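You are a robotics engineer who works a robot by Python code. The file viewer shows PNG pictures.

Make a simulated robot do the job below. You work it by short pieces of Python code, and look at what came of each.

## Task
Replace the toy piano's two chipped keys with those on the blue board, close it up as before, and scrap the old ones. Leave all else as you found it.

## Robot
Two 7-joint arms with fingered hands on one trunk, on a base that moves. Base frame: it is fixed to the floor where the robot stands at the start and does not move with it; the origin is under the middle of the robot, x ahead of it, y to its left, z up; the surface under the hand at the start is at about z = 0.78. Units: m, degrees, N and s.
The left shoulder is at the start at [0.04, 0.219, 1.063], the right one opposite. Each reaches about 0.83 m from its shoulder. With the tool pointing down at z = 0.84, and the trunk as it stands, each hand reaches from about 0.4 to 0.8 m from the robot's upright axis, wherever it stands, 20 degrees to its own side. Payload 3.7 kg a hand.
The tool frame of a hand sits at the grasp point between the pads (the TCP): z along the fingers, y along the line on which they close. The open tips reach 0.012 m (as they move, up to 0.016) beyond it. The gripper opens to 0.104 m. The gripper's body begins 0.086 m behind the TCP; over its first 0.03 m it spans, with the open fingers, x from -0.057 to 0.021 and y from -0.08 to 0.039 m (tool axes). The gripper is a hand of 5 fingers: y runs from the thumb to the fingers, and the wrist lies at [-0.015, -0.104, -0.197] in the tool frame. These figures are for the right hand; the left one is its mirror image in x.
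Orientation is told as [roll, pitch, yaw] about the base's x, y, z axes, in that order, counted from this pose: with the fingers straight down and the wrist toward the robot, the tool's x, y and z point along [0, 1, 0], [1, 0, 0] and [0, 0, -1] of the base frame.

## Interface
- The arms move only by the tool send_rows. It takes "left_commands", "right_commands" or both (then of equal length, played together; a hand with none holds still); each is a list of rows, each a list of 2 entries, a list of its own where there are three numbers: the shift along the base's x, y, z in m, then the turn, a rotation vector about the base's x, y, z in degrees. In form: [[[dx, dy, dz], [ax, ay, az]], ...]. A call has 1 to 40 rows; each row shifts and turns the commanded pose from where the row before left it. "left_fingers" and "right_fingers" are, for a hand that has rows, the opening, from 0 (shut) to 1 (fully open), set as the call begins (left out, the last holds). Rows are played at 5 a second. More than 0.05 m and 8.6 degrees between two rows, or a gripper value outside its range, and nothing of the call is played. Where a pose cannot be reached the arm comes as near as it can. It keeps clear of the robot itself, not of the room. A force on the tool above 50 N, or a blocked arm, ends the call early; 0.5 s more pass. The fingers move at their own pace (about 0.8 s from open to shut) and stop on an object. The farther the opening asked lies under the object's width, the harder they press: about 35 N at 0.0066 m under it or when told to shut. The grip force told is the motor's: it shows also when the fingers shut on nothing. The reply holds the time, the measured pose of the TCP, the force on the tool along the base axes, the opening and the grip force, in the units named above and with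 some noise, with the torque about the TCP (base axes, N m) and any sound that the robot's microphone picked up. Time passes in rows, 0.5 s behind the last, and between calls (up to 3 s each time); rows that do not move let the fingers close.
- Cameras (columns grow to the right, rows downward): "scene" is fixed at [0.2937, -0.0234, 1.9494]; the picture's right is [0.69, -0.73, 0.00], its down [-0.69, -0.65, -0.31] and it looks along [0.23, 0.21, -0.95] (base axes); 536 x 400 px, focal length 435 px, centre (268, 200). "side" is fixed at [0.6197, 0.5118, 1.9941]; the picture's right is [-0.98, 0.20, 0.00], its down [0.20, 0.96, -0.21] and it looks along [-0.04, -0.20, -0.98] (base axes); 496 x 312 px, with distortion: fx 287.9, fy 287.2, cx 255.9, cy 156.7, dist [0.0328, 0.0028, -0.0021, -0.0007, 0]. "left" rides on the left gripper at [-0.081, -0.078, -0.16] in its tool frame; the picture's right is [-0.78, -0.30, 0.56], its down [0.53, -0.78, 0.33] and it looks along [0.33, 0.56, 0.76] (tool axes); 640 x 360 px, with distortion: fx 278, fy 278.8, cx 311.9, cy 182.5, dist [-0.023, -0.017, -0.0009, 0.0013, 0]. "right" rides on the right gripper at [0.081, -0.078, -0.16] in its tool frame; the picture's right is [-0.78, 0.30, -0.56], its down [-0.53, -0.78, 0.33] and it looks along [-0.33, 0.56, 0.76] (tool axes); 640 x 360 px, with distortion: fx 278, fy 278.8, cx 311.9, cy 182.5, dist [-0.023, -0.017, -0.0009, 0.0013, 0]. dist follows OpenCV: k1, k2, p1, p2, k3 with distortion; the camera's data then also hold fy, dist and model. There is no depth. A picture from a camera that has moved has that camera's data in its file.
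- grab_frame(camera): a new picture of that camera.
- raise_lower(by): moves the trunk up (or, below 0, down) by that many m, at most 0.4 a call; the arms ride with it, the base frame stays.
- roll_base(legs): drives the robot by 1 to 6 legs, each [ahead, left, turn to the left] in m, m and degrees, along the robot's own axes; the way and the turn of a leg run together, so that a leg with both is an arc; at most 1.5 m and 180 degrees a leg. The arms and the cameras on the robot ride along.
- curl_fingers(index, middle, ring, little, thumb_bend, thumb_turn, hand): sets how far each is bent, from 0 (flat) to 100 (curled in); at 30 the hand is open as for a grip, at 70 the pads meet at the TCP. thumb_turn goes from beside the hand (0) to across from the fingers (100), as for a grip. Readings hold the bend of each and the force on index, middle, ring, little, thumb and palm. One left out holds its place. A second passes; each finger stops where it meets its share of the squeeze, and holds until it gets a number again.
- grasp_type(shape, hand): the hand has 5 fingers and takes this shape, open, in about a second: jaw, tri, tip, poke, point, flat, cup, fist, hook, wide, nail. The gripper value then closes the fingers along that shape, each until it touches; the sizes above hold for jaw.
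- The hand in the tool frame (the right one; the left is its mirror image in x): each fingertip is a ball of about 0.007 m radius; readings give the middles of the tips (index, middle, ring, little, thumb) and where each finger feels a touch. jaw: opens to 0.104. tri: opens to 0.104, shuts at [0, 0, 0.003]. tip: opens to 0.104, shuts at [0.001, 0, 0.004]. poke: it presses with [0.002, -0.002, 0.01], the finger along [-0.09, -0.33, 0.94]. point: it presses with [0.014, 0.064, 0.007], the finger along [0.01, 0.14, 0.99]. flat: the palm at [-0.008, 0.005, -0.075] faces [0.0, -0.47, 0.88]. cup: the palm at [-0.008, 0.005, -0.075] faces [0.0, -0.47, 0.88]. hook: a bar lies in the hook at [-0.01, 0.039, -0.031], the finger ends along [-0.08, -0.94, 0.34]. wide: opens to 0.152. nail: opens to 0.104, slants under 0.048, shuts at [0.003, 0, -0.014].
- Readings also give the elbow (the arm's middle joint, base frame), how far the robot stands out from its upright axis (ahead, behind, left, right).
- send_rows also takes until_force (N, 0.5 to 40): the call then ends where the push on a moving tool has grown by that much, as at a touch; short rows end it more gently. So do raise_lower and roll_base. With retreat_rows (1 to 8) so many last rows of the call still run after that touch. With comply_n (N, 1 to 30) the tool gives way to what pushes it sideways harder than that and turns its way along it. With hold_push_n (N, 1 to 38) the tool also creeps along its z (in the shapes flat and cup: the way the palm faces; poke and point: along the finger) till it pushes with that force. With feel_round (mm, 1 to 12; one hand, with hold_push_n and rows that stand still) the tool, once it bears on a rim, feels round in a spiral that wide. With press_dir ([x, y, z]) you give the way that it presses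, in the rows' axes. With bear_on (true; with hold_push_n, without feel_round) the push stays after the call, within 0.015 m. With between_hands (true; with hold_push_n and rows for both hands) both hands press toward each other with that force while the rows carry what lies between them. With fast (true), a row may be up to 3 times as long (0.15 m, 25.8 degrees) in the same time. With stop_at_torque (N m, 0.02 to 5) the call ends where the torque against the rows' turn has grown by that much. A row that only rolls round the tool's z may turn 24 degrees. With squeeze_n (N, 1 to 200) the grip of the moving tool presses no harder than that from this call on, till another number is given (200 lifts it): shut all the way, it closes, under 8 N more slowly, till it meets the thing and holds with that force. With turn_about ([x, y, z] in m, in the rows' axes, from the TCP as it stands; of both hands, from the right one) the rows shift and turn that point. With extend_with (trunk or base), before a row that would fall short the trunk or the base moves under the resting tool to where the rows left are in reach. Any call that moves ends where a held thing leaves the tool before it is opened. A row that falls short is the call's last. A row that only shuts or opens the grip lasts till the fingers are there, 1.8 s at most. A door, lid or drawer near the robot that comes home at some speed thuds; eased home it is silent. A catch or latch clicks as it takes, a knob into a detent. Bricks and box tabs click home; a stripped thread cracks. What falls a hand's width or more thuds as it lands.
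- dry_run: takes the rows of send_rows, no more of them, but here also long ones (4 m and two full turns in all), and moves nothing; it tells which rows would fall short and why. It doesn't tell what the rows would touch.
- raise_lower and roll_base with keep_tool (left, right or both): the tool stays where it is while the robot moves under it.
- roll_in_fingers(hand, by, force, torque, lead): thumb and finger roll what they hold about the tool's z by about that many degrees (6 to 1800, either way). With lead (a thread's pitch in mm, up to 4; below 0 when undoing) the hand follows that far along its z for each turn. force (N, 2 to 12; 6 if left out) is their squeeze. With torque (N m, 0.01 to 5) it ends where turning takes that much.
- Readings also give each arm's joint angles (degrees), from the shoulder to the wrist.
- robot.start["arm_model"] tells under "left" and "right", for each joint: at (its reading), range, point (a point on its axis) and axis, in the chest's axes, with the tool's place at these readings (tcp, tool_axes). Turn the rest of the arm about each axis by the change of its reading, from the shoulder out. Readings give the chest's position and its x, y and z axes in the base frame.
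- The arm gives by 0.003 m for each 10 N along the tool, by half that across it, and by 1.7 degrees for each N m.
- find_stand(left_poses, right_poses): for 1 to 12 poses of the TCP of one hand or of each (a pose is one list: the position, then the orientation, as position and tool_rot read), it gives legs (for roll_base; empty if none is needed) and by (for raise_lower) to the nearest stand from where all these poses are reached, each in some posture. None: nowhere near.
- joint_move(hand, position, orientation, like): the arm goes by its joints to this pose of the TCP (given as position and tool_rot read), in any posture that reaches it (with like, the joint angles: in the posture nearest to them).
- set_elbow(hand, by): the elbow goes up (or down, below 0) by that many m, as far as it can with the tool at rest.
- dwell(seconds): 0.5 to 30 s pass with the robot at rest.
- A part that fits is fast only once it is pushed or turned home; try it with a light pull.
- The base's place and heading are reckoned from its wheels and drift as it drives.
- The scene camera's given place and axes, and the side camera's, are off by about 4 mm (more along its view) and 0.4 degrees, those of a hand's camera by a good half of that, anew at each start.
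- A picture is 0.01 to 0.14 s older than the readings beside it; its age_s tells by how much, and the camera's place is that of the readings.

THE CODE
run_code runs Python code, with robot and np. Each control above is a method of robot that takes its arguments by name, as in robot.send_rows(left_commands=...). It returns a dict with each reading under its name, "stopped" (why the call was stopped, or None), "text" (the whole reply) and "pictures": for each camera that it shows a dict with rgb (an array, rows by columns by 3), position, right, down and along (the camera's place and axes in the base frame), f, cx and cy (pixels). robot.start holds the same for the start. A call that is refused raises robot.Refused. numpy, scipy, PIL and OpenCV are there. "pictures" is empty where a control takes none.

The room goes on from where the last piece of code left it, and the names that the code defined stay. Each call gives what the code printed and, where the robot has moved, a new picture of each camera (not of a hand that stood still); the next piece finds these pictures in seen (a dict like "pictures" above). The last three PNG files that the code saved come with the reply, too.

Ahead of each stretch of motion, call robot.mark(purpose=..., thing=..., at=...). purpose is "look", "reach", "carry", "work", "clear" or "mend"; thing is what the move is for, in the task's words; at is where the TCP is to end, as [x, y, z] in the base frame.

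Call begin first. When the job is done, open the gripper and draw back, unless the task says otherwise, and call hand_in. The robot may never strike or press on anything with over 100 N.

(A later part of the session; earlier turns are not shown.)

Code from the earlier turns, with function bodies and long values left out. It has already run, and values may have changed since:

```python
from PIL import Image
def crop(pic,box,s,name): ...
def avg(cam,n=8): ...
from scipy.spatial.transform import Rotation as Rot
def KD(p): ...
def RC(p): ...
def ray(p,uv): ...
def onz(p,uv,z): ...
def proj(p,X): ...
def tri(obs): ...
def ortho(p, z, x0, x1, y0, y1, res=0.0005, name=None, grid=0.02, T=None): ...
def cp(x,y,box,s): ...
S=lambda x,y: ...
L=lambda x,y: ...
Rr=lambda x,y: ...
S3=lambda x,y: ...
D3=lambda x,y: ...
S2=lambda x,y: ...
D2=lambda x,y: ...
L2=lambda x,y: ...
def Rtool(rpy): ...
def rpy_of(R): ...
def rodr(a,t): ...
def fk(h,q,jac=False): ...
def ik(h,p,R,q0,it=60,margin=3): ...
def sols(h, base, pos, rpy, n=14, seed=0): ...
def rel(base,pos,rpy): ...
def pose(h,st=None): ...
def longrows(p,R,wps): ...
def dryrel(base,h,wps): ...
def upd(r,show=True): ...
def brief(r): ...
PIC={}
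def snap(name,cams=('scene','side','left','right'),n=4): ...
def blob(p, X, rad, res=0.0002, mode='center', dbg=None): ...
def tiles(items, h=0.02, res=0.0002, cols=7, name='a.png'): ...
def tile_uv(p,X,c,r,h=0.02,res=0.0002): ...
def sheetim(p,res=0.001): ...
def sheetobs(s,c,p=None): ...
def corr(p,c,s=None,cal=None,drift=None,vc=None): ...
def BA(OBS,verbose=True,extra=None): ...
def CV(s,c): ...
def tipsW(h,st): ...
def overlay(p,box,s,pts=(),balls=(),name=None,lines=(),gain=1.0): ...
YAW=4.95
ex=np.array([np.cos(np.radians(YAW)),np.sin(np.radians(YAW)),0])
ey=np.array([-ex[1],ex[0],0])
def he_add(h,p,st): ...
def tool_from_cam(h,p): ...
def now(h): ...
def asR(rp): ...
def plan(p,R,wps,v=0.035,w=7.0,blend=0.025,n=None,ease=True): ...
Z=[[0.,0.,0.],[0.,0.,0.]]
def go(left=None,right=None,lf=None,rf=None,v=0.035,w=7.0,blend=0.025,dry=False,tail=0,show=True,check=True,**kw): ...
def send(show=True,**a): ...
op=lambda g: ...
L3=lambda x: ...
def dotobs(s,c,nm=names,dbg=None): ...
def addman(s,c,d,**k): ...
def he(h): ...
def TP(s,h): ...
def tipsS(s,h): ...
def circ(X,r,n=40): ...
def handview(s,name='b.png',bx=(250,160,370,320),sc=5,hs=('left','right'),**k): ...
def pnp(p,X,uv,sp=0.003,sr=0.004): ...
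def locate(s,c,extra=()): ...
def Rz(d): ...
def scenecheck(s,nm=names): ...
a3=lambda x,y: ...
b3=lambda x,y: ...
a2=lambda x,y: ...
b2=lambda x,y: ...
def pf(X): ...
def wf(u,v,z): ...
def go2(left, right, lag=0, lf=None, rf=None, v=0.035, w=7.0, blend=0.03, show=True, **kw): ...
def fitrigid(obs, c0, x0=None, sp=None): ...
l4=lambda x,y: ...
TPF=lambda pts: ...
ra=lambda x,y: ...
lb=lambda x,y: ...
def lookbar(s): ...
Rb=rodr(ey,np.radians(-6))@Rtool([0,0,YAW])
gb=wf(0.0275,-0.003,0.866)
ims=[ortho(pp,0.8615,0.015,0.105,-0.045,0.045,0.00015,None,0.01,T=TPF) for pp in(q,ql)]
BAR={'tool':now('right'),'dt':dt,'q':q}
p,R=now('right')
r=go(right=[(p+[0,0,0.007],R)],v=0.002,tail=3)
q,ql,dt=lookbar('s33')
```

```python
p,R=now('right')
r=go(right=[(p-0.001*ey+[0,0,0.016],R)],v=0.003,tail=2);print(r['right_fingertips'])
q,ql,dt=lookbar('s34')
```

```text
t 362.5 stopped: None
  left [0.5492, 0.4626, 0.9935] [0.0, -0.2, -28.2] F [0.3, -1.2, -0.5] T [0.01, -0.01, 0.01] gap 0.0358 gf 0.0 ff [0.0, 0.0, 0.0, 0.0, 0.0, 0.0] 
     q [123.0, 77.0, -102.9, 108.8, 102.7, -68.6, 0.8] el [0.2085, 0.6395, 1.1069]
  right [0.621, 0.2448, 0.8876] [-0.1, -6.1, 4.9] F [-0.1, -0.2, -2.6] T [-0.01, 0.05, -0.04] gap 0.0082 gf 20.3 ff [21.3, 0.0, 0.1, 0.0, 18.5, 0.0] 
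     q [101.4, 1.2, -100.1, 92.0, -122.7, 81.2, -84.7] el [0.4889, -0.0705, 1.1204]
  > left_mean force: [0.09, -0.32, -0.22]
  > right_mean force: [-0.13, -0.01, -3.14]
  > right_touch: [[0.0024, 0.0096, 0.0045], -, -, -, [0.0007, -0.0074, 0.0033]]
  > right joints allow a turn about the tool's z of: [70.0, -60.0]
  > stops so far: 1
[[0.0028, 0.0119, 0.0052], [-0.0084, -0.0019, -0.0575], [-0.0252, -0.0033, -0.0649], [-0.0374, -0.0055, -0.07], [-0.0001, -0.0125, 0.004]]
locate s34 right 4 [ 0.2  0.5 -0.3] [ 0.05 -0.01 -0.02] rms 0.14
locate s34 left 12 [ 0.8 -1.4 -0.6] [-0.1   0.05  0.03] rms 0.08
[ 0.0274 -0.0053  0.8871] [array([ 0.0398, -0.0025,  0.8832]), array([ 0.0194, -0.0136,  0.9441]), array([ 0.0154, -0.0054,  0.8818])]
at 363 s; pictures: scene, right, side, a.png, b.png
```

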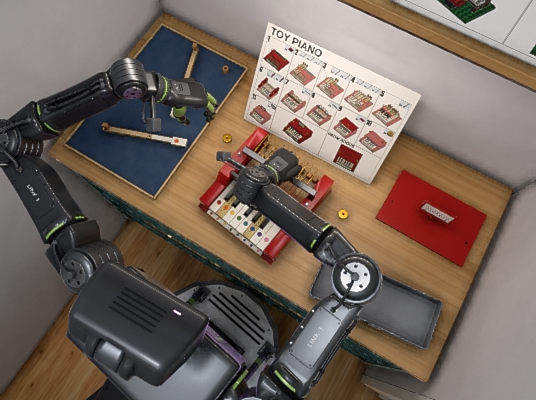

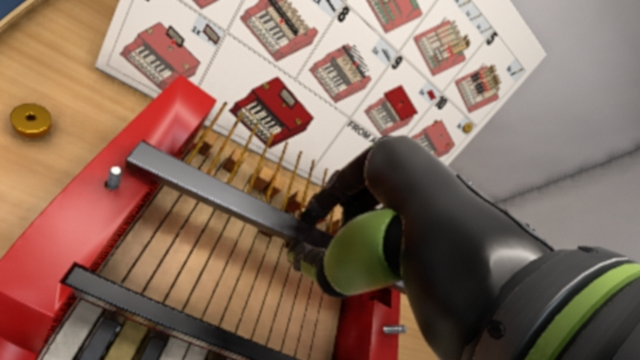

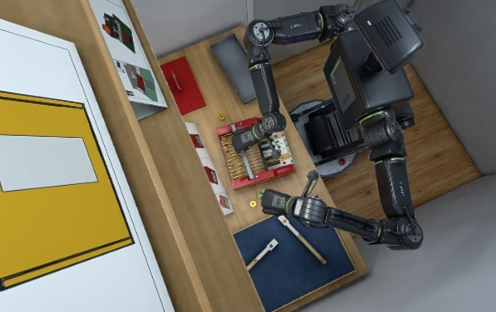

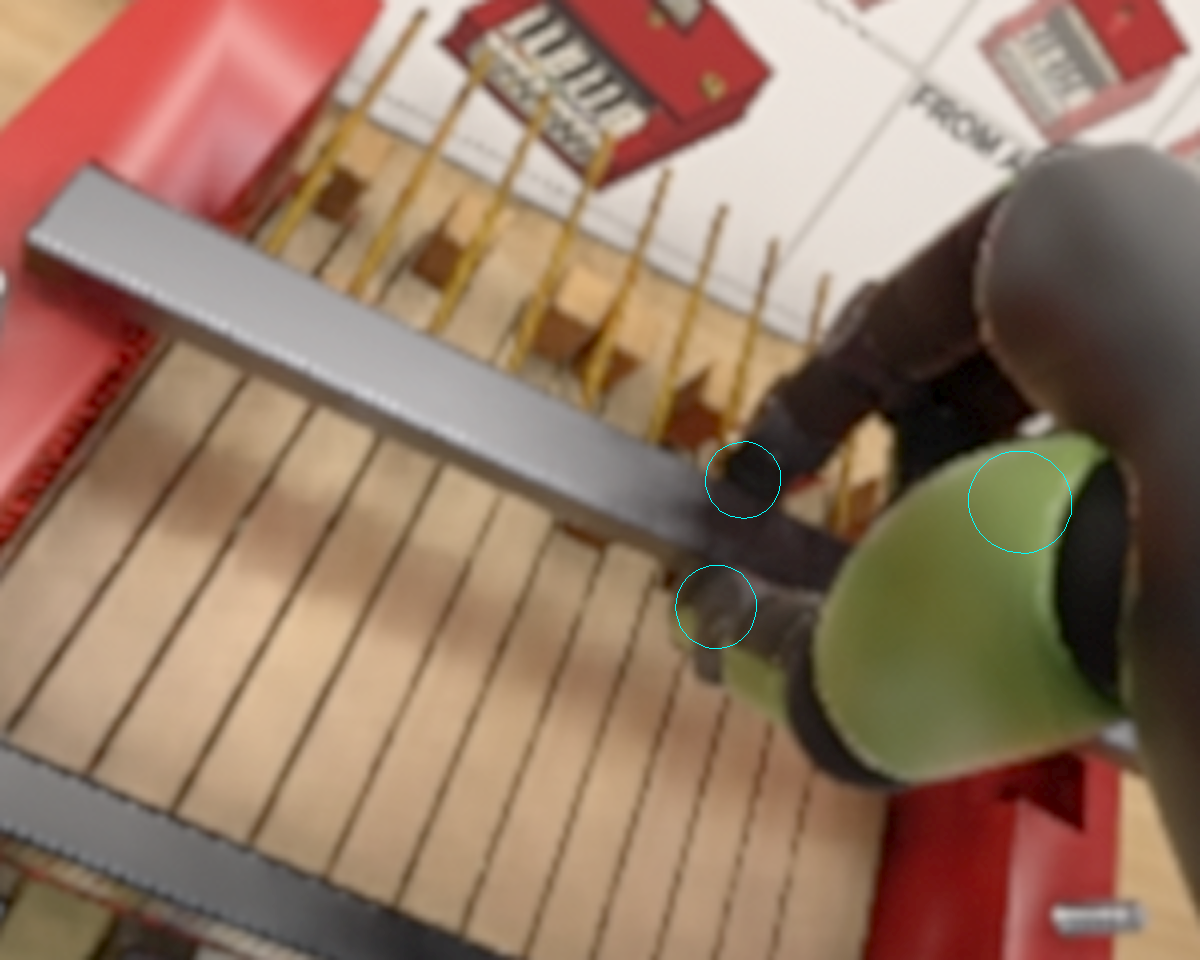

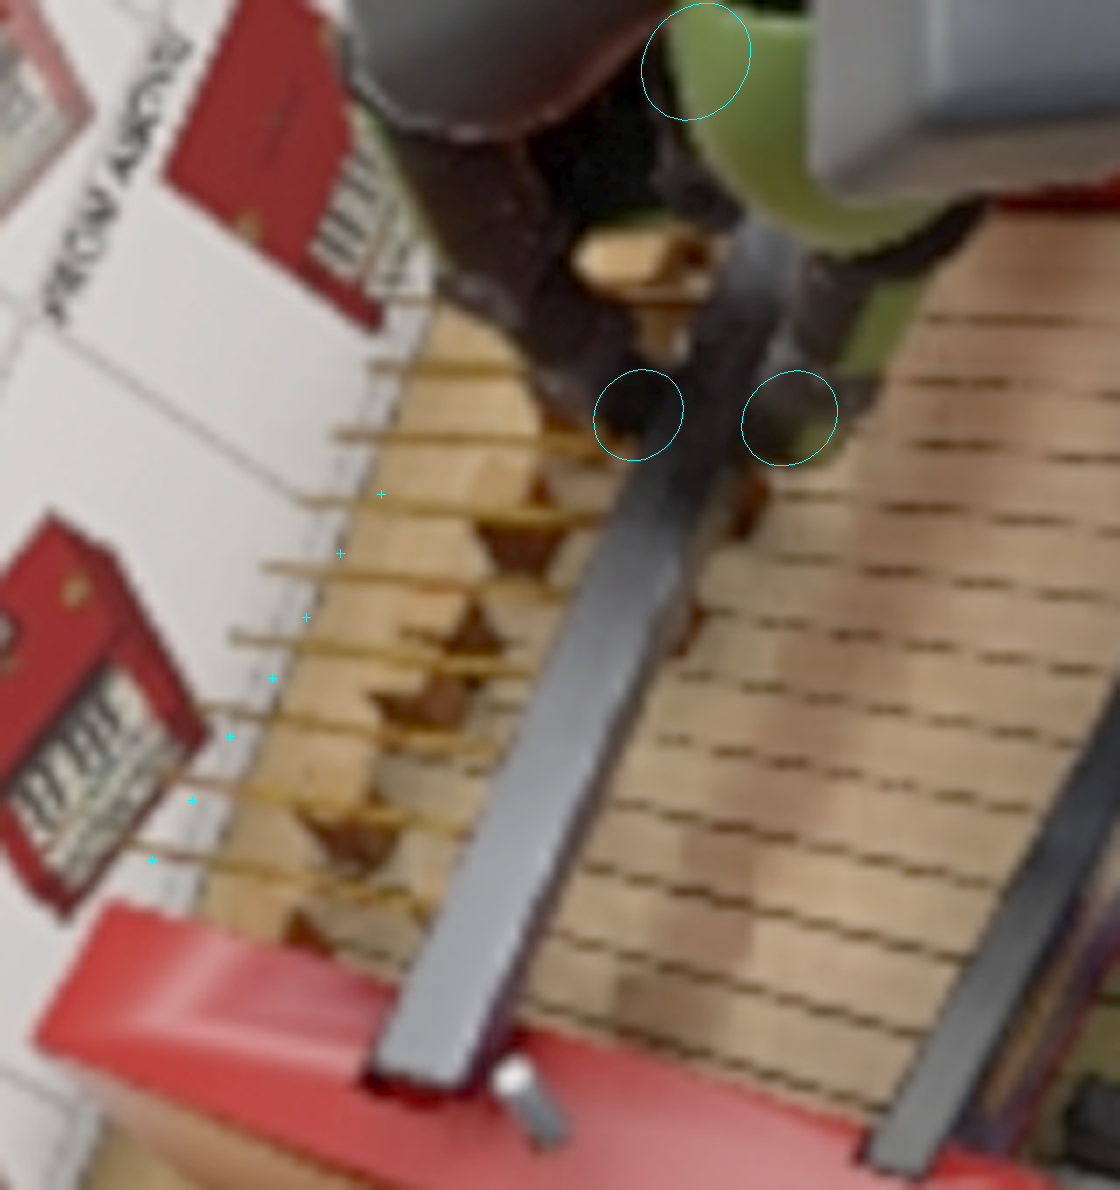

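```python
TV=[0.0865,0.0726,0.0587,0.0448,0.031,0.017,0.0032,-0.0105]
BARM={'t%d'%i:wf(0.1013-0.0007*i,TV[i],0.8615) for i in range(8)};BARM['FL']=wf(0.0201,0.1146,0.867);BARM['BL']=wf(0.0343,0.1146,0.867)
r4=lambda x,y:cp(x,y,(120,100),4);l7=lambda x,y:cp(x,y,(330,0),7)
obs=[(q,BARM['t%d'%i],r4(*u)) for i,u in enumerate([(422,10),(488,52),(550,93),(610,133),(667,172),(722,207),(774,240),(826,274)])]
obs+=[(ql,BARM['t%d'%i],l7(*u)) for i,u in enumerate([(123,843),(158,775),(195,707),(230,636),(263,568),(298,502),(332,436),(365,368)])]
obs+=[(q,BARM['FL'],r4(27,238)),(q,BARM['BL'],r4(90,165)),(ql,BARM['FL'],l7(467,1085)),(ql,BARM['BL'],l7(378,1068))]
x,f,e=fitrigid(obs,gb);print(x[:3],np.degrees(x[3:]),np.abs(e).max())
PIC['s34']['scene']=avg('scene',6);scenecheck('s34')
tiles([(CV(s,'scene'),X,s) for s in('s22','s34') for X in[wf(0.103,0.128,0.8685),wf(0.103,0.096,0.8685),wf(0,0.112,0.886),wf(0,-0.112,0.886),wf(0.103,-0.096,0.8685),wf(0.103,-0.128,0.8685)]],cols=6)
```

```text
[-0.     -0.0002  0.0179] [-3.4093 -3.4689  3.224 ] 1.9
scene dots s34 ['red', 'orange', 'yellow', 'green', 'teal', 'blue', 'purple', 'pink'] 
 [[ 0.   0.1  0.   0.1 -0.2 -0.1  0.1  0. ]
 [ 0.3  0.1  0.3  0.1  0.2  0.3  0.1  0.2]]
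at 363 s; pictures: a.png
```

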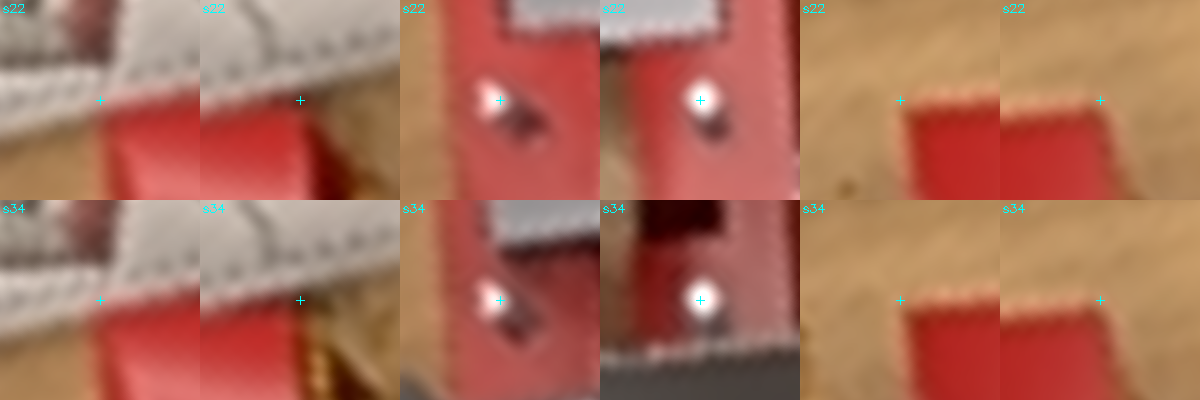

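```python
print('door trim',onz(*D3(748,80),0.78),onz(*D3(762,85),0.78))
p,R=now('right');Rlev=Rot.from_rotvec(-x[3:]).as_matrix()@R;Rp=Rz(14.5-YAW)@Rlev
BP=np.array([0.665,-0.125,0.792])
RW=[(p+[0,0,0.035],Rlev),([0.655,0.02,0.925],Rz(5)@Rlev),(BP+[0,0,0.11],Rp),(BP+[0,0,0.014],Rp)]
gr=wf(-0.049,0,0.861)
LW=[(wf(-0.045,0.1,0.96),[0,0,-8]),(gr+[0,0,0.045],[0,0,YAW])]
r=go2(LW,RW,lag=-12,v=0.025,blend=0.04,lf=op(0.026))
snap('s35');q,dt=locate('s35','left')
overlay(q,(200,60,640,360),3,gain=1.4,name='a.png');
```

```text
door trim [ 0.4707 -0.362   0.78  ] [ 0.4509 -0.349   0.78  ]
t 368.4 stopped: None
  left [0.5457, 0.2422, 0.9055] [0.3, 0.3, 4.7] F [0.0, -1.3, -0.4] T [0.02, 0.02, -0.03] gap 0.0244 gf 0.0 ff [0.1, 0.0, 0.0, 0.1, 0.0, 0.0] 
     q [114.9, 38.1, -107.2, 127.9, 66.9, -77.7, 94.4] el [0.3772, 0.5256, 1.1673]
  right [0.6663, -0.1244, 0.8061] [3.4, -2.7, 10.5] F [-1.1, 0.4, -2.7] T [-0.04, 0.0, -0.01] gap 0.0076 gf 20.3 ff [21.9, 0.1, 0.0, 0.0, 18.8, 0.0] 
     q [91.4, 64.2, -103.3, 108.7, -122.4, 47.4, -126.9] el [0.3526, -0.372, 1.0627]
  > right_touch: [[0.0016, 0.0088, 0.0037], -, -, -, [0.0014, -0.0086, 0.0023]]
  > left joints allow a turn about the tool's z of: [240.0, -120.0]
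  > right joints allow a turn about the tool's z of: [330.0, -20.0]
  > stops so far: 1
locate s35 left 11 [-0.6  0.  -0.9] [0.04 0.08 0.07] rms 0.13
at 368 s; pictures: scene, right, left, side, a.png
```

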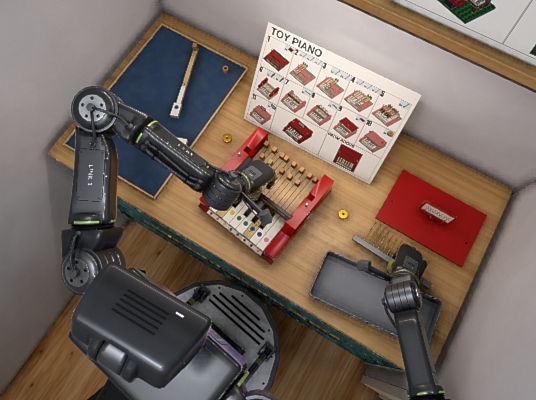

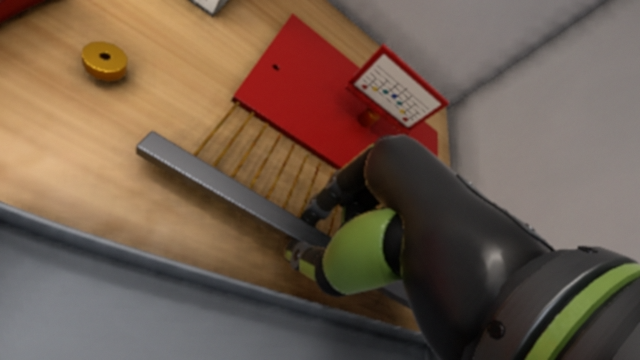

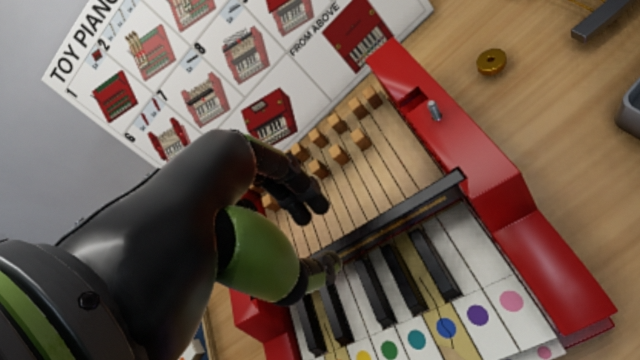

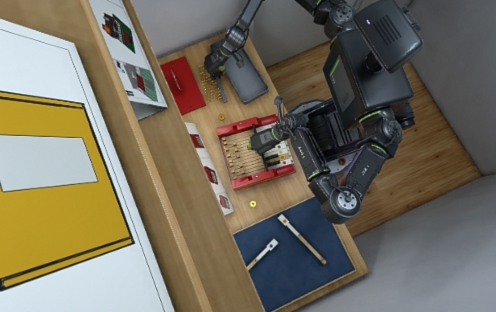

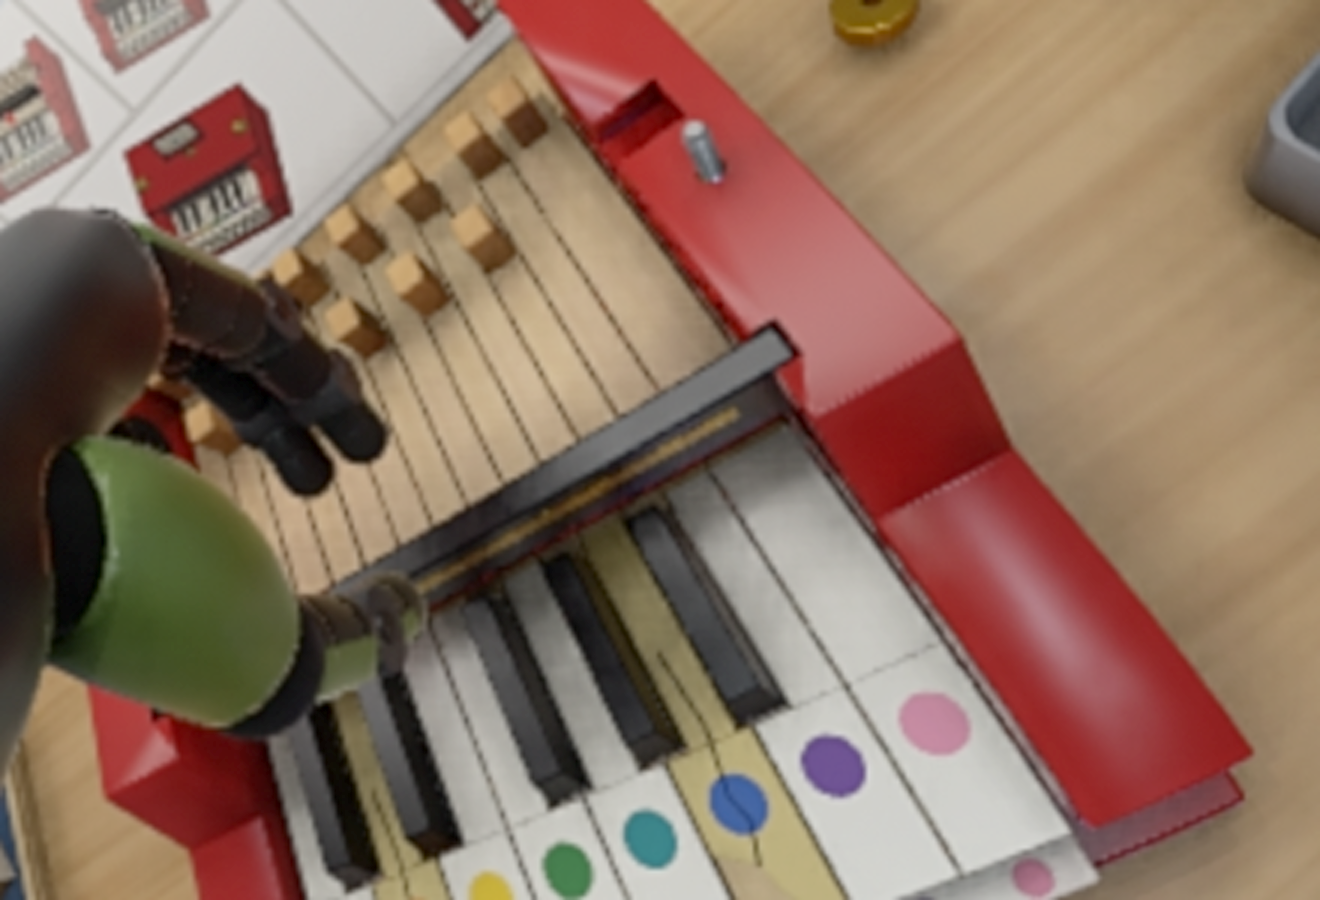

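```python
q=CV('s35','right')
a=ortho(q,0.786,0.58,0.82,-0.26,0.08,0.0005,None,0.02);b=ortho(q,0.802,0.58,0.82,-0.26,0.08,0.0005,None,0.02)
c=ortho(CV('s35','side'),0.80,0.58,0.82,-0.26,0.08,0.0005,None,0.02);d=ortho(CV('s35','scene'),0.80,0.58,0.82,-0.26,0.08,0.0005,None,0.02)
Image.fromarray(np.vstack([np.hstack([a,b]),np.hstack([c,d])])).save('a.png')
```

```text
at 368 s; pictures: a.png
```

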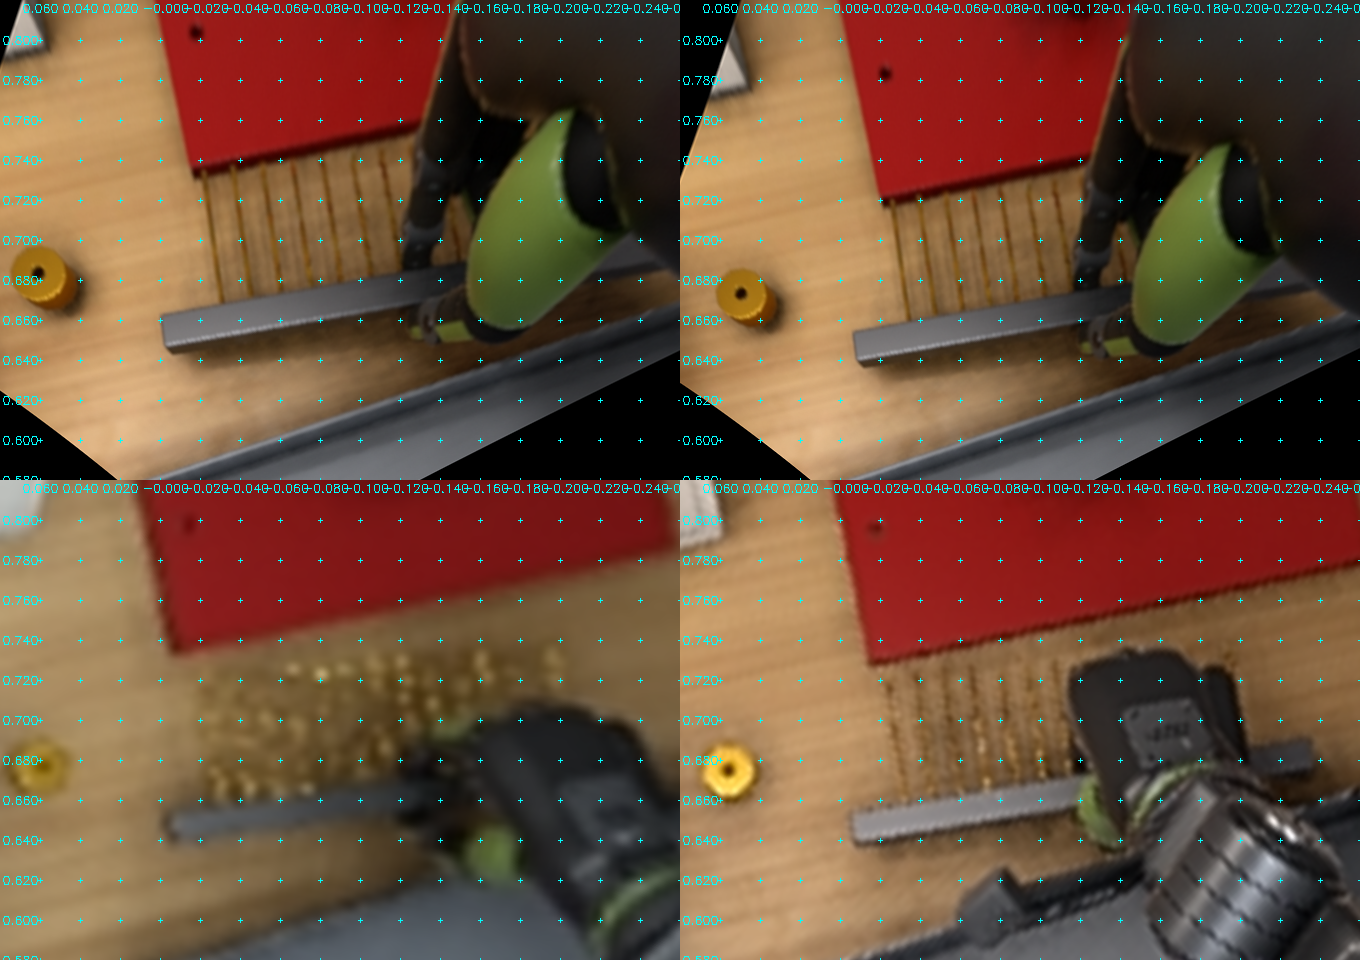

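```python
p,R=now('right')
r=go(right=[([p[0],p[1],0.784],Rz(2.5)@R)],v=0.003,until_force=4.5)
r=upd(robot.dwell(seconds=0.5),False);print(r['right_mean force'],now('right')[0],r['right_fingertips'],r.get('right_touch'))
snap('s36',('right',));overlay(CV('s36','right'),(120,80,420,340),4,gain=1.5,name='a.png');
```

```text
t 370.5 stopped: stopped in row 8 (right hand): the force on the tool changed by as much as was asked; the commanded pose now lies on the row's line, as far along as the tool got
  left [0.5456, 0.2423, 0.9054] [0.3, 0.3, 4.7] F [0.7, 0.4, -0.8] T [0.01, -0.02, -0.02] gap 0.0244 gf 0.0 ff [0.0, 0.0, 0.0, 0.0, 0.0, 0.1] 
     q [114.9, 38.1, -107.3, 127.8, 66.9, -77.7, 94.4] el [0.3772, 0.5256, 1.1673]
  right [0.6669, -0.1224, 0.7928] [3.7, -2.9, 12.4] F [0.0, 0.1, -1.3] T [-0.03, 0.08, -0.02] gap 0.0072 gf 20.2 ff [21.3, 0.1, 0.1, 0.1, 19.6, 0.0] 
     q [89.7, 63.9, -103.8, 107.5, -122.8, 44.5, -128.5] el [0.3555, -0.3718, 1.0527]
  > right_touch: [[0.0017, 0.0081, 0.0042], -, -, -, [0.0004, -0.0085, 0.0036]]
  > right joints allow a turn about the tool's z of: [330.0, -20.0]
  > stops so far: 1
  > stopped in row 8 (right hand): the force on the tool changed by as much as was asked; the commanded pose now lies on the row's line, as far along as the tool got
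[0.35, 0.38, -1.78] [ 0.665  -0.124   0.7936] [[0.0015, 0.0129, 0.0039], [-0.0084, -0.0019, -0.0575], [-0.0252, -0.0033, -0.0649], [-0.0374, -0.0055, -0.07], [0.0008, -0.0131, 0.0035]] [[0.0013, 0.0097, 0.0043], None, None, None, [0.0013, -0.0088, 0.0038]]
at 371 s; pictures: scene, right, side, a.png
```

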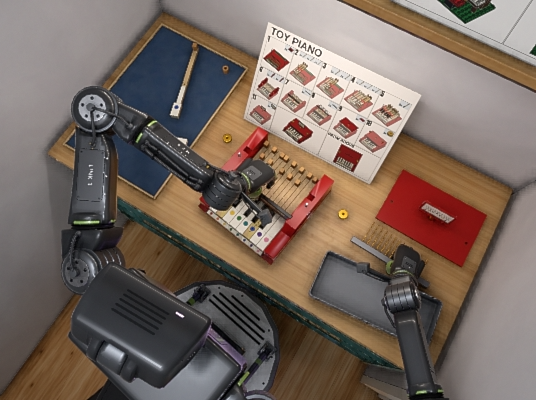

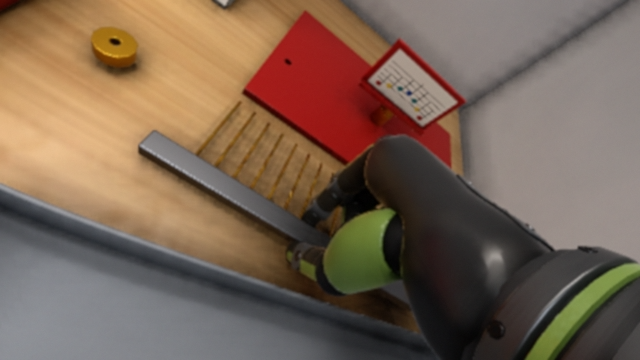

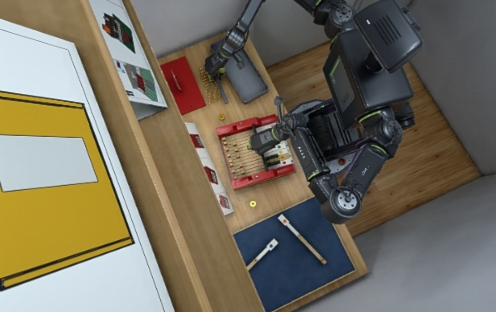

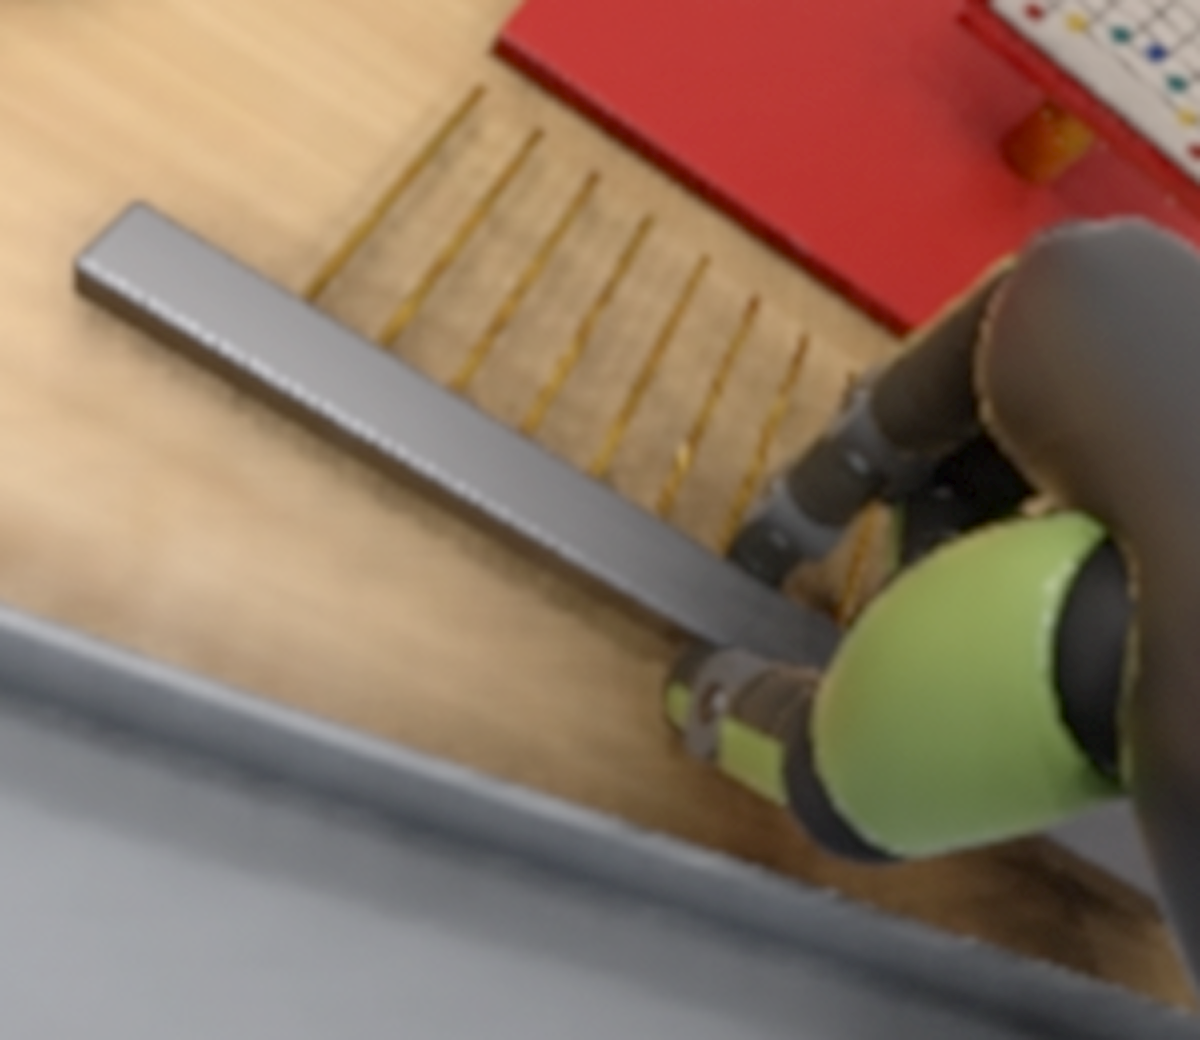

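```python
BAR['place']=now('right');p,R=now('right')
robot.mark(purpose='clear',thing='tine bar',at=L3(p+[0,0,0.03]))
r=send(right_commands=[Z,Z],right_fingers=op(0.018))
snap('s37',('right',))
r=go(right=[(p+[0,0,0.018],R)],v=0.004,tail=1)
snap('s38',('right','scene'))
Image.fromarray(np.hstack([overlay(CV(s,'right'),(120,80,380,340),3,gain=1.5) for s in('s37','s38')])).save('a.png')
```

```text
t 372.5 stopped: None
  left [0.5454, 0.2424, 0.9056] [0.3, 0.3, 4.7] F [-0.2, -0.5, -0.5] T [0.0, -0.02, -0.01] gap 0.0244 gf 0.2 ff [0.0, 0.0, 0.0, 0.0, 0.0, 0.0] 
     q [114.9, 38.1, -107.3, 127.8, 66.9, -77.7, 94.4] el [0.3772, 0.5256, 1.1673]
  right [0.6667, -0.1225, 0.7932] [3.7, -3.0, 12.4] F [1.1, 0.0, 2.1] T [-0.06, 0.01, 0.01] gap 0.0204 gf 0.1 ff [0.2, 0.0, 0.0, 0.0, 1.9, 0.1] 
     q [89.6, 63.9, -103.7, 107.5, -122.9, 44.5, -128.5] el [0.3521, -0.3711, 1.0543]
  > left_mean force: [-0.03, -0.05, 0.17]
  > right_mean force: [0.16, -0.04, 0.36]
  > right_touch: [[-0.0021, 0.0169, 0.0064], -, -, -, [0.0029, -0.0222, 0.0121]]
  > right joints allow a turn about the tool's z of: [330.0, -20.0]
  > stops so far: 1
t 374.5 stopped: None
  left [0.5456, 0.2423, 0.9055] [0.3, 0.3, 4.7] F [0.1, 0.0, -0.5] T [-0.01, -0.03, -0.02] gap 0.0244 gf 0.1 ff [0.0, 0.0, 0.1, 0.0, 0.0, 0.0] 
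     q [114.9, 38.1, -107.3, 127.8, 66.9, -77.7, 94.4] el [0.3772, 0.5256, 1.1673]
  right [0.6668, -0.1228, 0.8095] [3.7, -3.0, 12.3] F [0.3, 0.0, -0.1] T [-0.04, 0.02, -0.02] gap 0.0199 gf 0.0 ff [0.0, 0.1, 0.0, 0.1, 0.1, 0.0] 
     q [91.5, 64.5, -102.8, 108.2, -120.2, 46.4, -130.3] el [0.3504, -0.3723, 1.0576]
  > right joints allow a turn about the tool's z of: [330.0, -20.0]
  > stops so far: 1
at 375 s; pictures: scene, right, side, a.png
```

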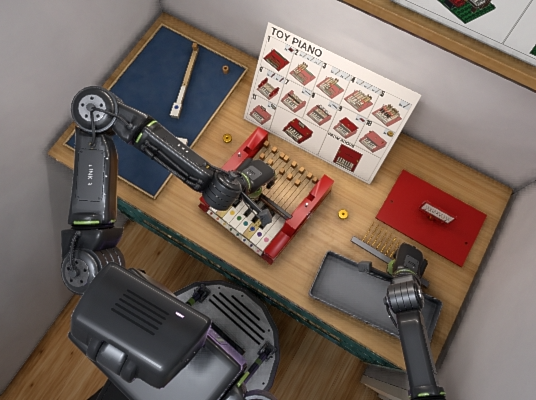

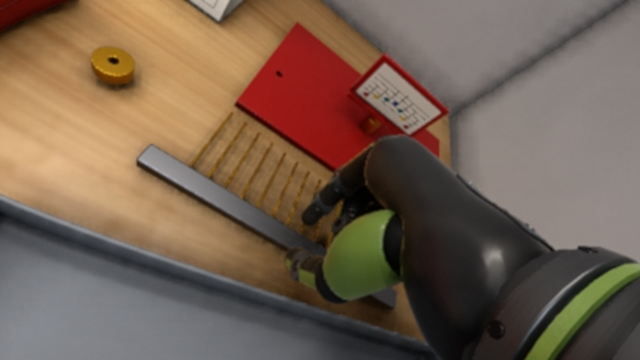

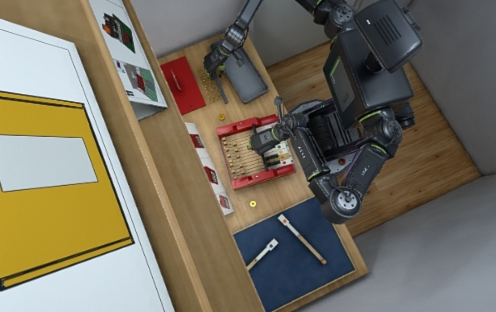

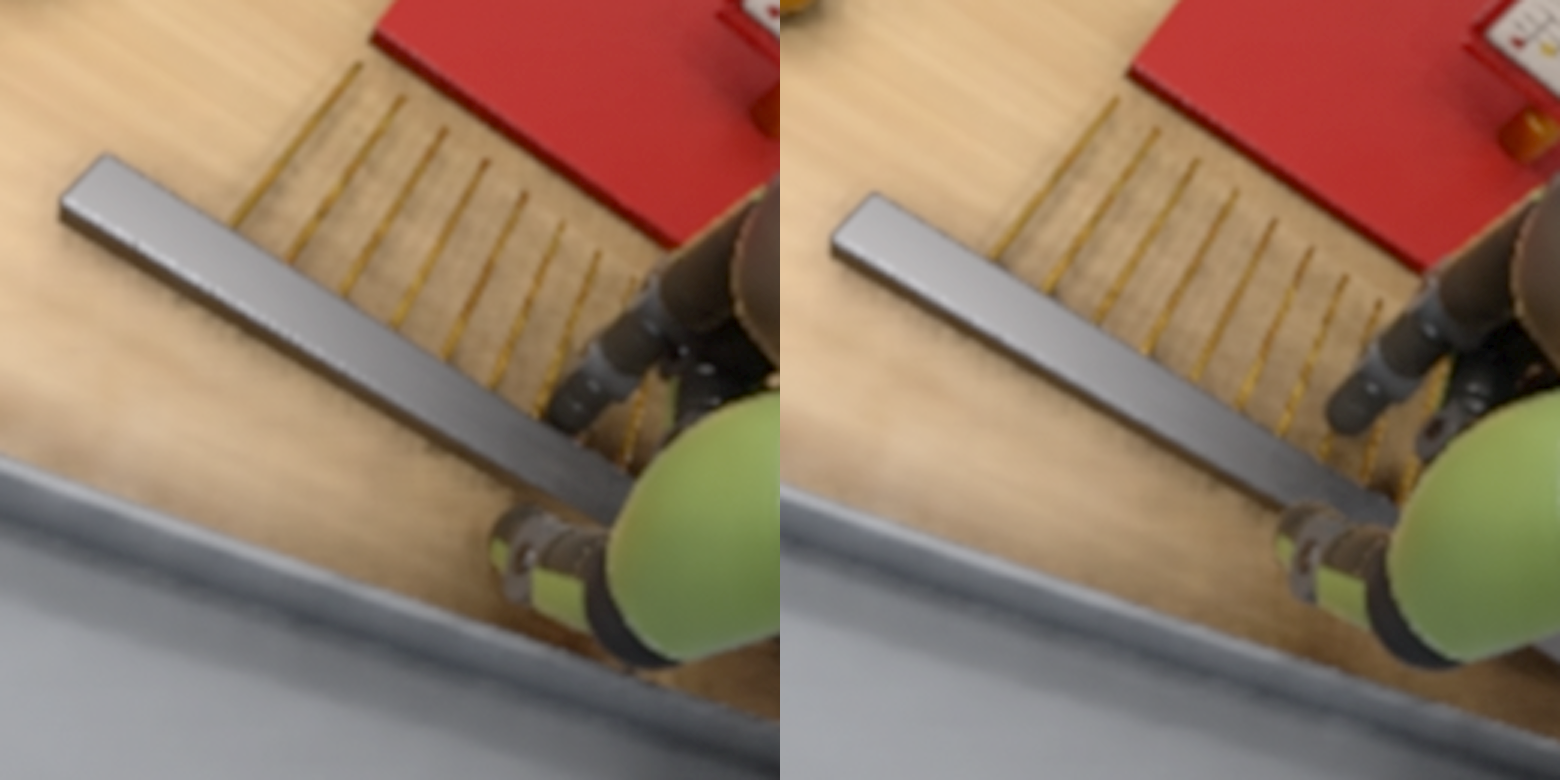

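```python
q,dt=locate('s35','left')
ortho(q,0.868,-0.075,0.05,-0.135,0.135,0.0002,'b.png',0.01,T=TPF)
pr,Rr_=now('right')
robot.mark(purpose='reach',thing='black front rail',at=L3(gr))
r=go2([(gr-dt*[1,1,0]+[0,0,0.015],[0,0,YAW]),(gr-dt*[1,1,0],[0,0,YAW])],[(pr+[0,0,0.04],Rr_),([0.65,0.0,0.93],[0,0,30])],v=0.02,lf=op(0.02))
snap('s39',('left','right'));q,dt=locate('s39','left');print([pf(X+dt) for X in tipsS('s39','left')[[0,1,4]]])
overlay(q,(220,100,520,340),4,gain=1.5,name='a.png',balls=[(X+dt,0.007) for X in tipsS('s39','left')[[0,1,4]]]);
```

```text
locate s35 left 11 [-0.6  0.  -0.9] [0.04 0.08 0.07] rms 0.13
t 378.0 stopped: None
  left [0.5445, 0.2416, 0.8616] [0.1, 0.0, 4.9] F [-0.4, 0.3, -0.7] T [-0.05, -0.03, -0.02] gap 0.0197 gf 0.0 ff [0.0, 0.0, 0.1, 0.0, 0.0, 0.1] 
     q [108.9, 37.6, -110.4, 128.7, 58.4, -76.7, 98.6] el [0.3894, 0.5267, 1.1377]
  right [0.6501, 0.0015, 0.9295] [-0.1, 0.0, 30.3] F [-0.4, 0.2, -0.4] T [0.01, -0.04, 0.04] gap 0.0199 gf 0.0 ff [0.0, 0.1, 0.0, 0.0, 0.0, 0.1] 
     q [104.7, 48.2, -96.0, 107.2, -100.8, 61.1, -142.6] el [0.4128, -0.3133, 1.1149]
  > left joints allow a turn about the tool's z of: [240.0, -90.0]
  > right joints allow a turn about the tool's z of: [340.0, -10.0]
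  > stops so far: 1
locate s39 left 7 [-0.6 -0.3  0.4] [0.03 0.05 0.03] rms 0.18
[array([-0.0314, -0.008 ,  0.8567]), array([-0.0313,  0.0092,  0.8566]), array([-0.0669,  0.0007,  0.8578])]
at 378 s; pictures: scene, right, left, side, b.png, a.png
```

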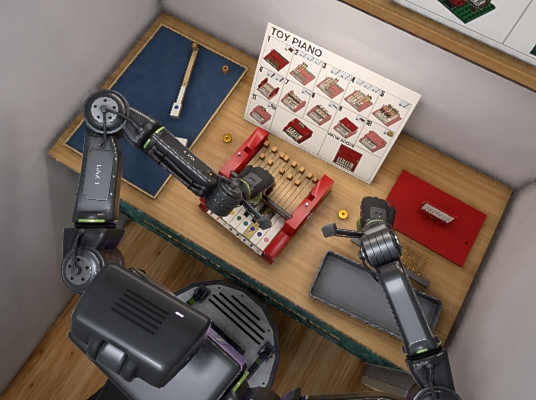

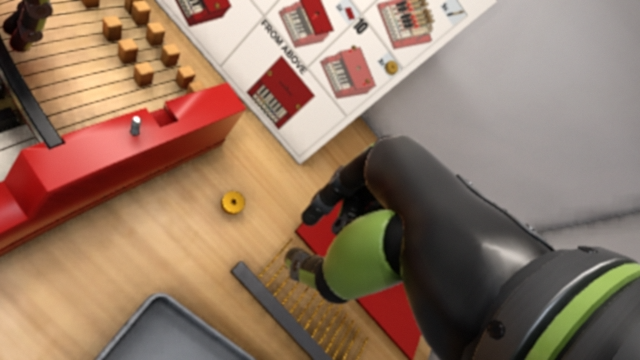

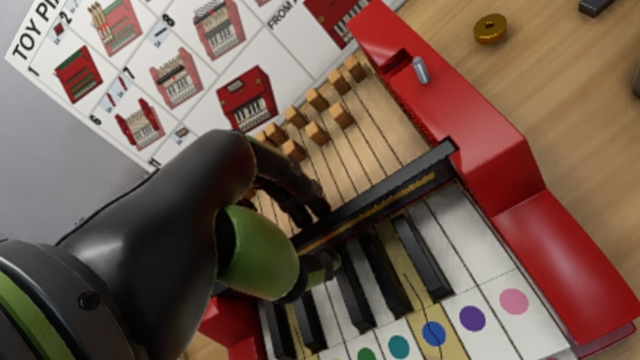

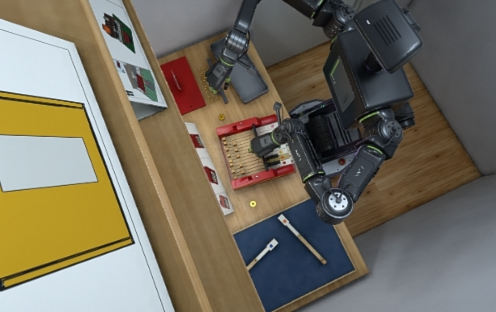

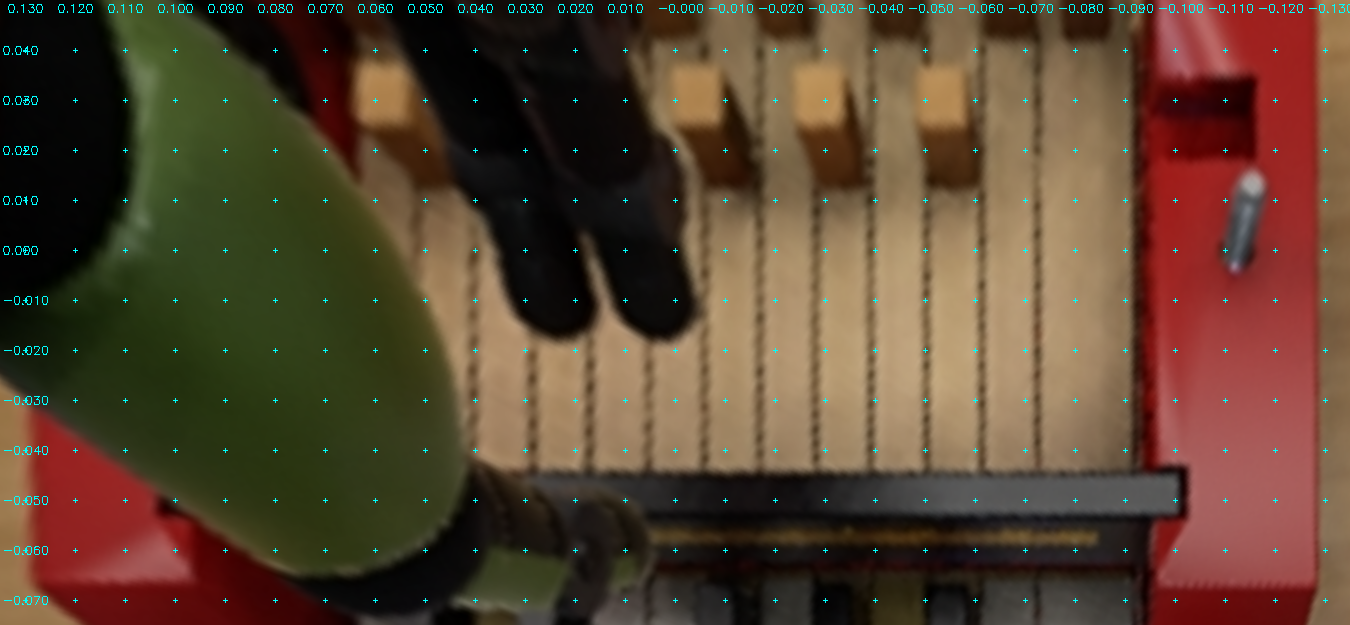

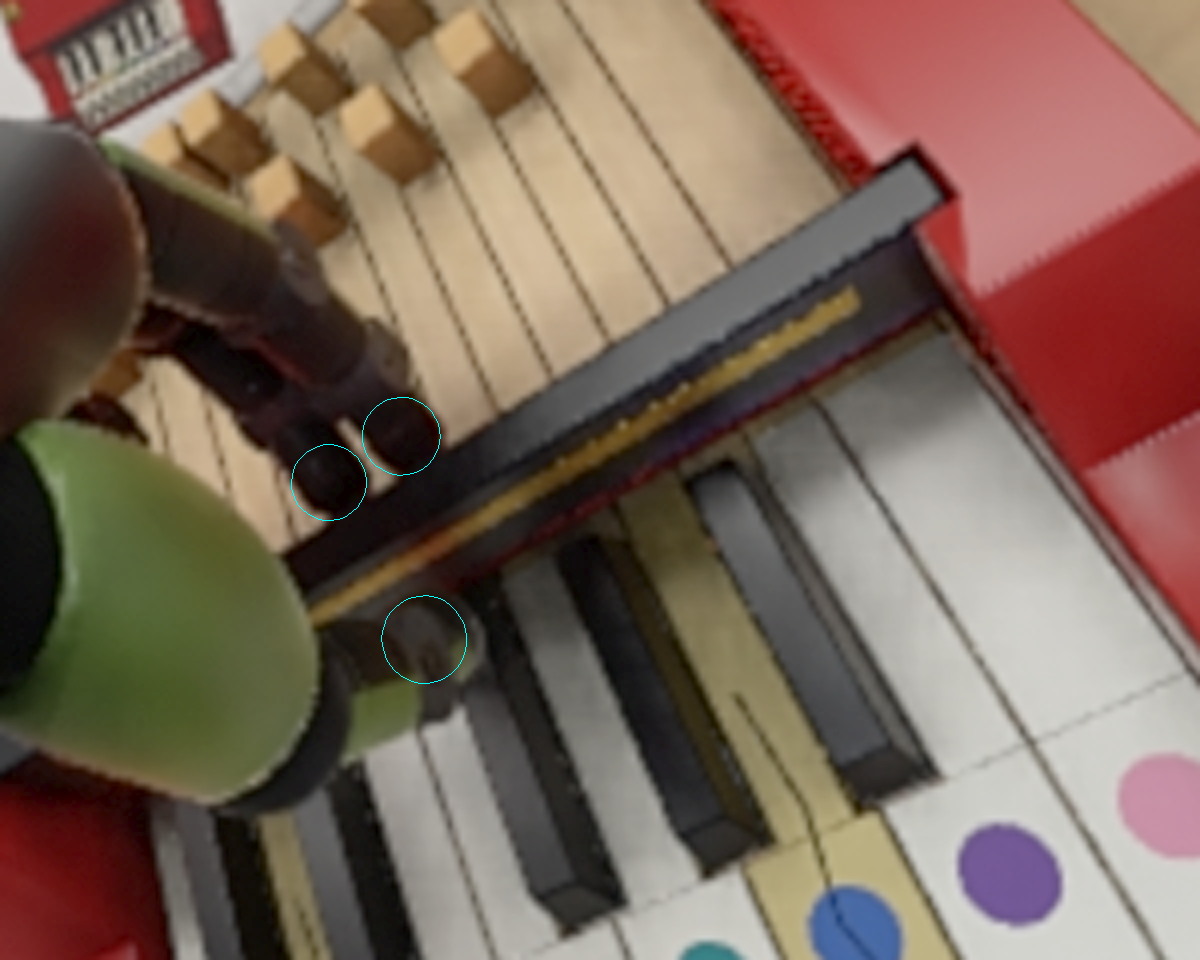

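```python
r=send(left_commands=[Z],left_fingers=0.0,squeeze_n=10);print(r['left_fingertips'])
snap('s40',('left','right'));q,dt=locate('s40','left');RAIL={'tool':now('left'),'dt':dt,'q':q}
p,R=now('left')
robot.mark(purpose='carry',thing='black front rail (to the table left of the piano)',at=[0.47,0.425,0.81])
r=go(left=[(p+[0,0,0.05],R)],v=0.005,until_force=6,tail=2)
snap('s41',('left','right','scene'));q,dt=locate('s41','left');qr,_=locate('s41','right')
overlay(q,(220,60,560,360),4,gain=1.4,name='a.png');overlay(qr,(0,0,200,200),6,gain=1.4,name='b.png');
```

```text
t 379.5 stopped: None
  left [0.5453, 0.2429, 0.861] [0.1, -0.1, 4.9] F [2.2, 0.4, 0.3] T [0.01, -0.03, -0.01] gap 0.0054 gf 10.0 ff [4.8, 5.8, 0.0, 0.0, 8.5, 0.1] 
     q [108.9, 37.6, -110.4, 128.7, 58.3, -76.7, 98.6] el [0.3894, 0.5267, 1.1377]
  right [0.6502, 0.0014, 0.9294] [-0.1, 0.0, 30.3] F [0.2, 0.1, 0.1] T [0.01, 0.0, 0.01] gap 0.0199 gf 0.1 ff [0.0, 0.0, 0.1, 0.0, 0.1, 0.0] 
     q [104.7, 48.2, -96.0, 107.2, -100.8, 61.1, -142.6] el [0.4124, -0.3141, 1.1154]
  > left_mean force: [1.17, 0.19, 0.17]
  > left_touch: [[-0.0086, 0.0055, 0.0039], [0.0086, 0.0034, 0.0042], -, -, [-0.0002, -0.0062, 0.0032]]
  > right_mean force: [0.3, -0.22, 0.06]
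  > left joints allow a turn about the tool's z of: [240.0, -90.0]
  > stops so far: 1
[[-0.0086, 0.0082, 0.0035], [0.0089, 0.0093, 0.0036], [0.0247, -0.0063, -0.0613], [0.0358, -0.0083, -0.0661], [-0.0003, -0.01, 0.0027]]
locate s40 left 7 [-0.6 -0.3  0.4] [0.03 0.05 0.03] rms 0.17
t 383.0 stopped: None
  left [0.5461, 0.2421, 0.9107] [0.1, 0.0, 4.9] F [-0.1, -0.1, -0.1] T [0.03, 0.02, -0.02] gap 0.0055 gf 9.8 ff [4.7, 4.9, 0.0, 0.0, 9.5, 0.0] 
     q [114.5, 38.6, -106.0, 128.0, 67.3, -78.6, 94.0] el [0.3753, 0.5291, 1.1642]
  right [0.6501, 0.0015, 0.9294] [-0.1, 0.0, 30.3] F [-0.2, 0.0, -0.3] T [-0.01, -0.01, 0.0] gap 0.0199 gf 0.1 ff [0.1, 0.0, 0.0, 0.0, 0.1, 0.0] 
     q [104.5, 48.2, -96.2, 107.3, -101.1, 60.8, -142.5] el [0.4137, -0.3139, 1.1161]
  > left_mean force: [-0.22, 0.18, -0.59]
  > left_touch: [[-0.0088, 0.0041, 0.0042], [0.0091, 0.0045, 0.0042], -, -, [0.0, -0.0063, 0.0028]]
  > right_mean force: [0.06, -0.01, -0.11]
  > left joints allow a turn about the tool's z of: [240.0, -120.0]
  > stops so far: 1
locate s41 left 10 [0.1 0.8 1. ] [-0.01 -0.01  0.06] rms 0.09
locate s41 right 2 [-0.2  1.5 -0.4] [0.1  0.04 0.04] rms 0.12
at 383 s; pictures: scene, left, side, a.png, b.png
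```

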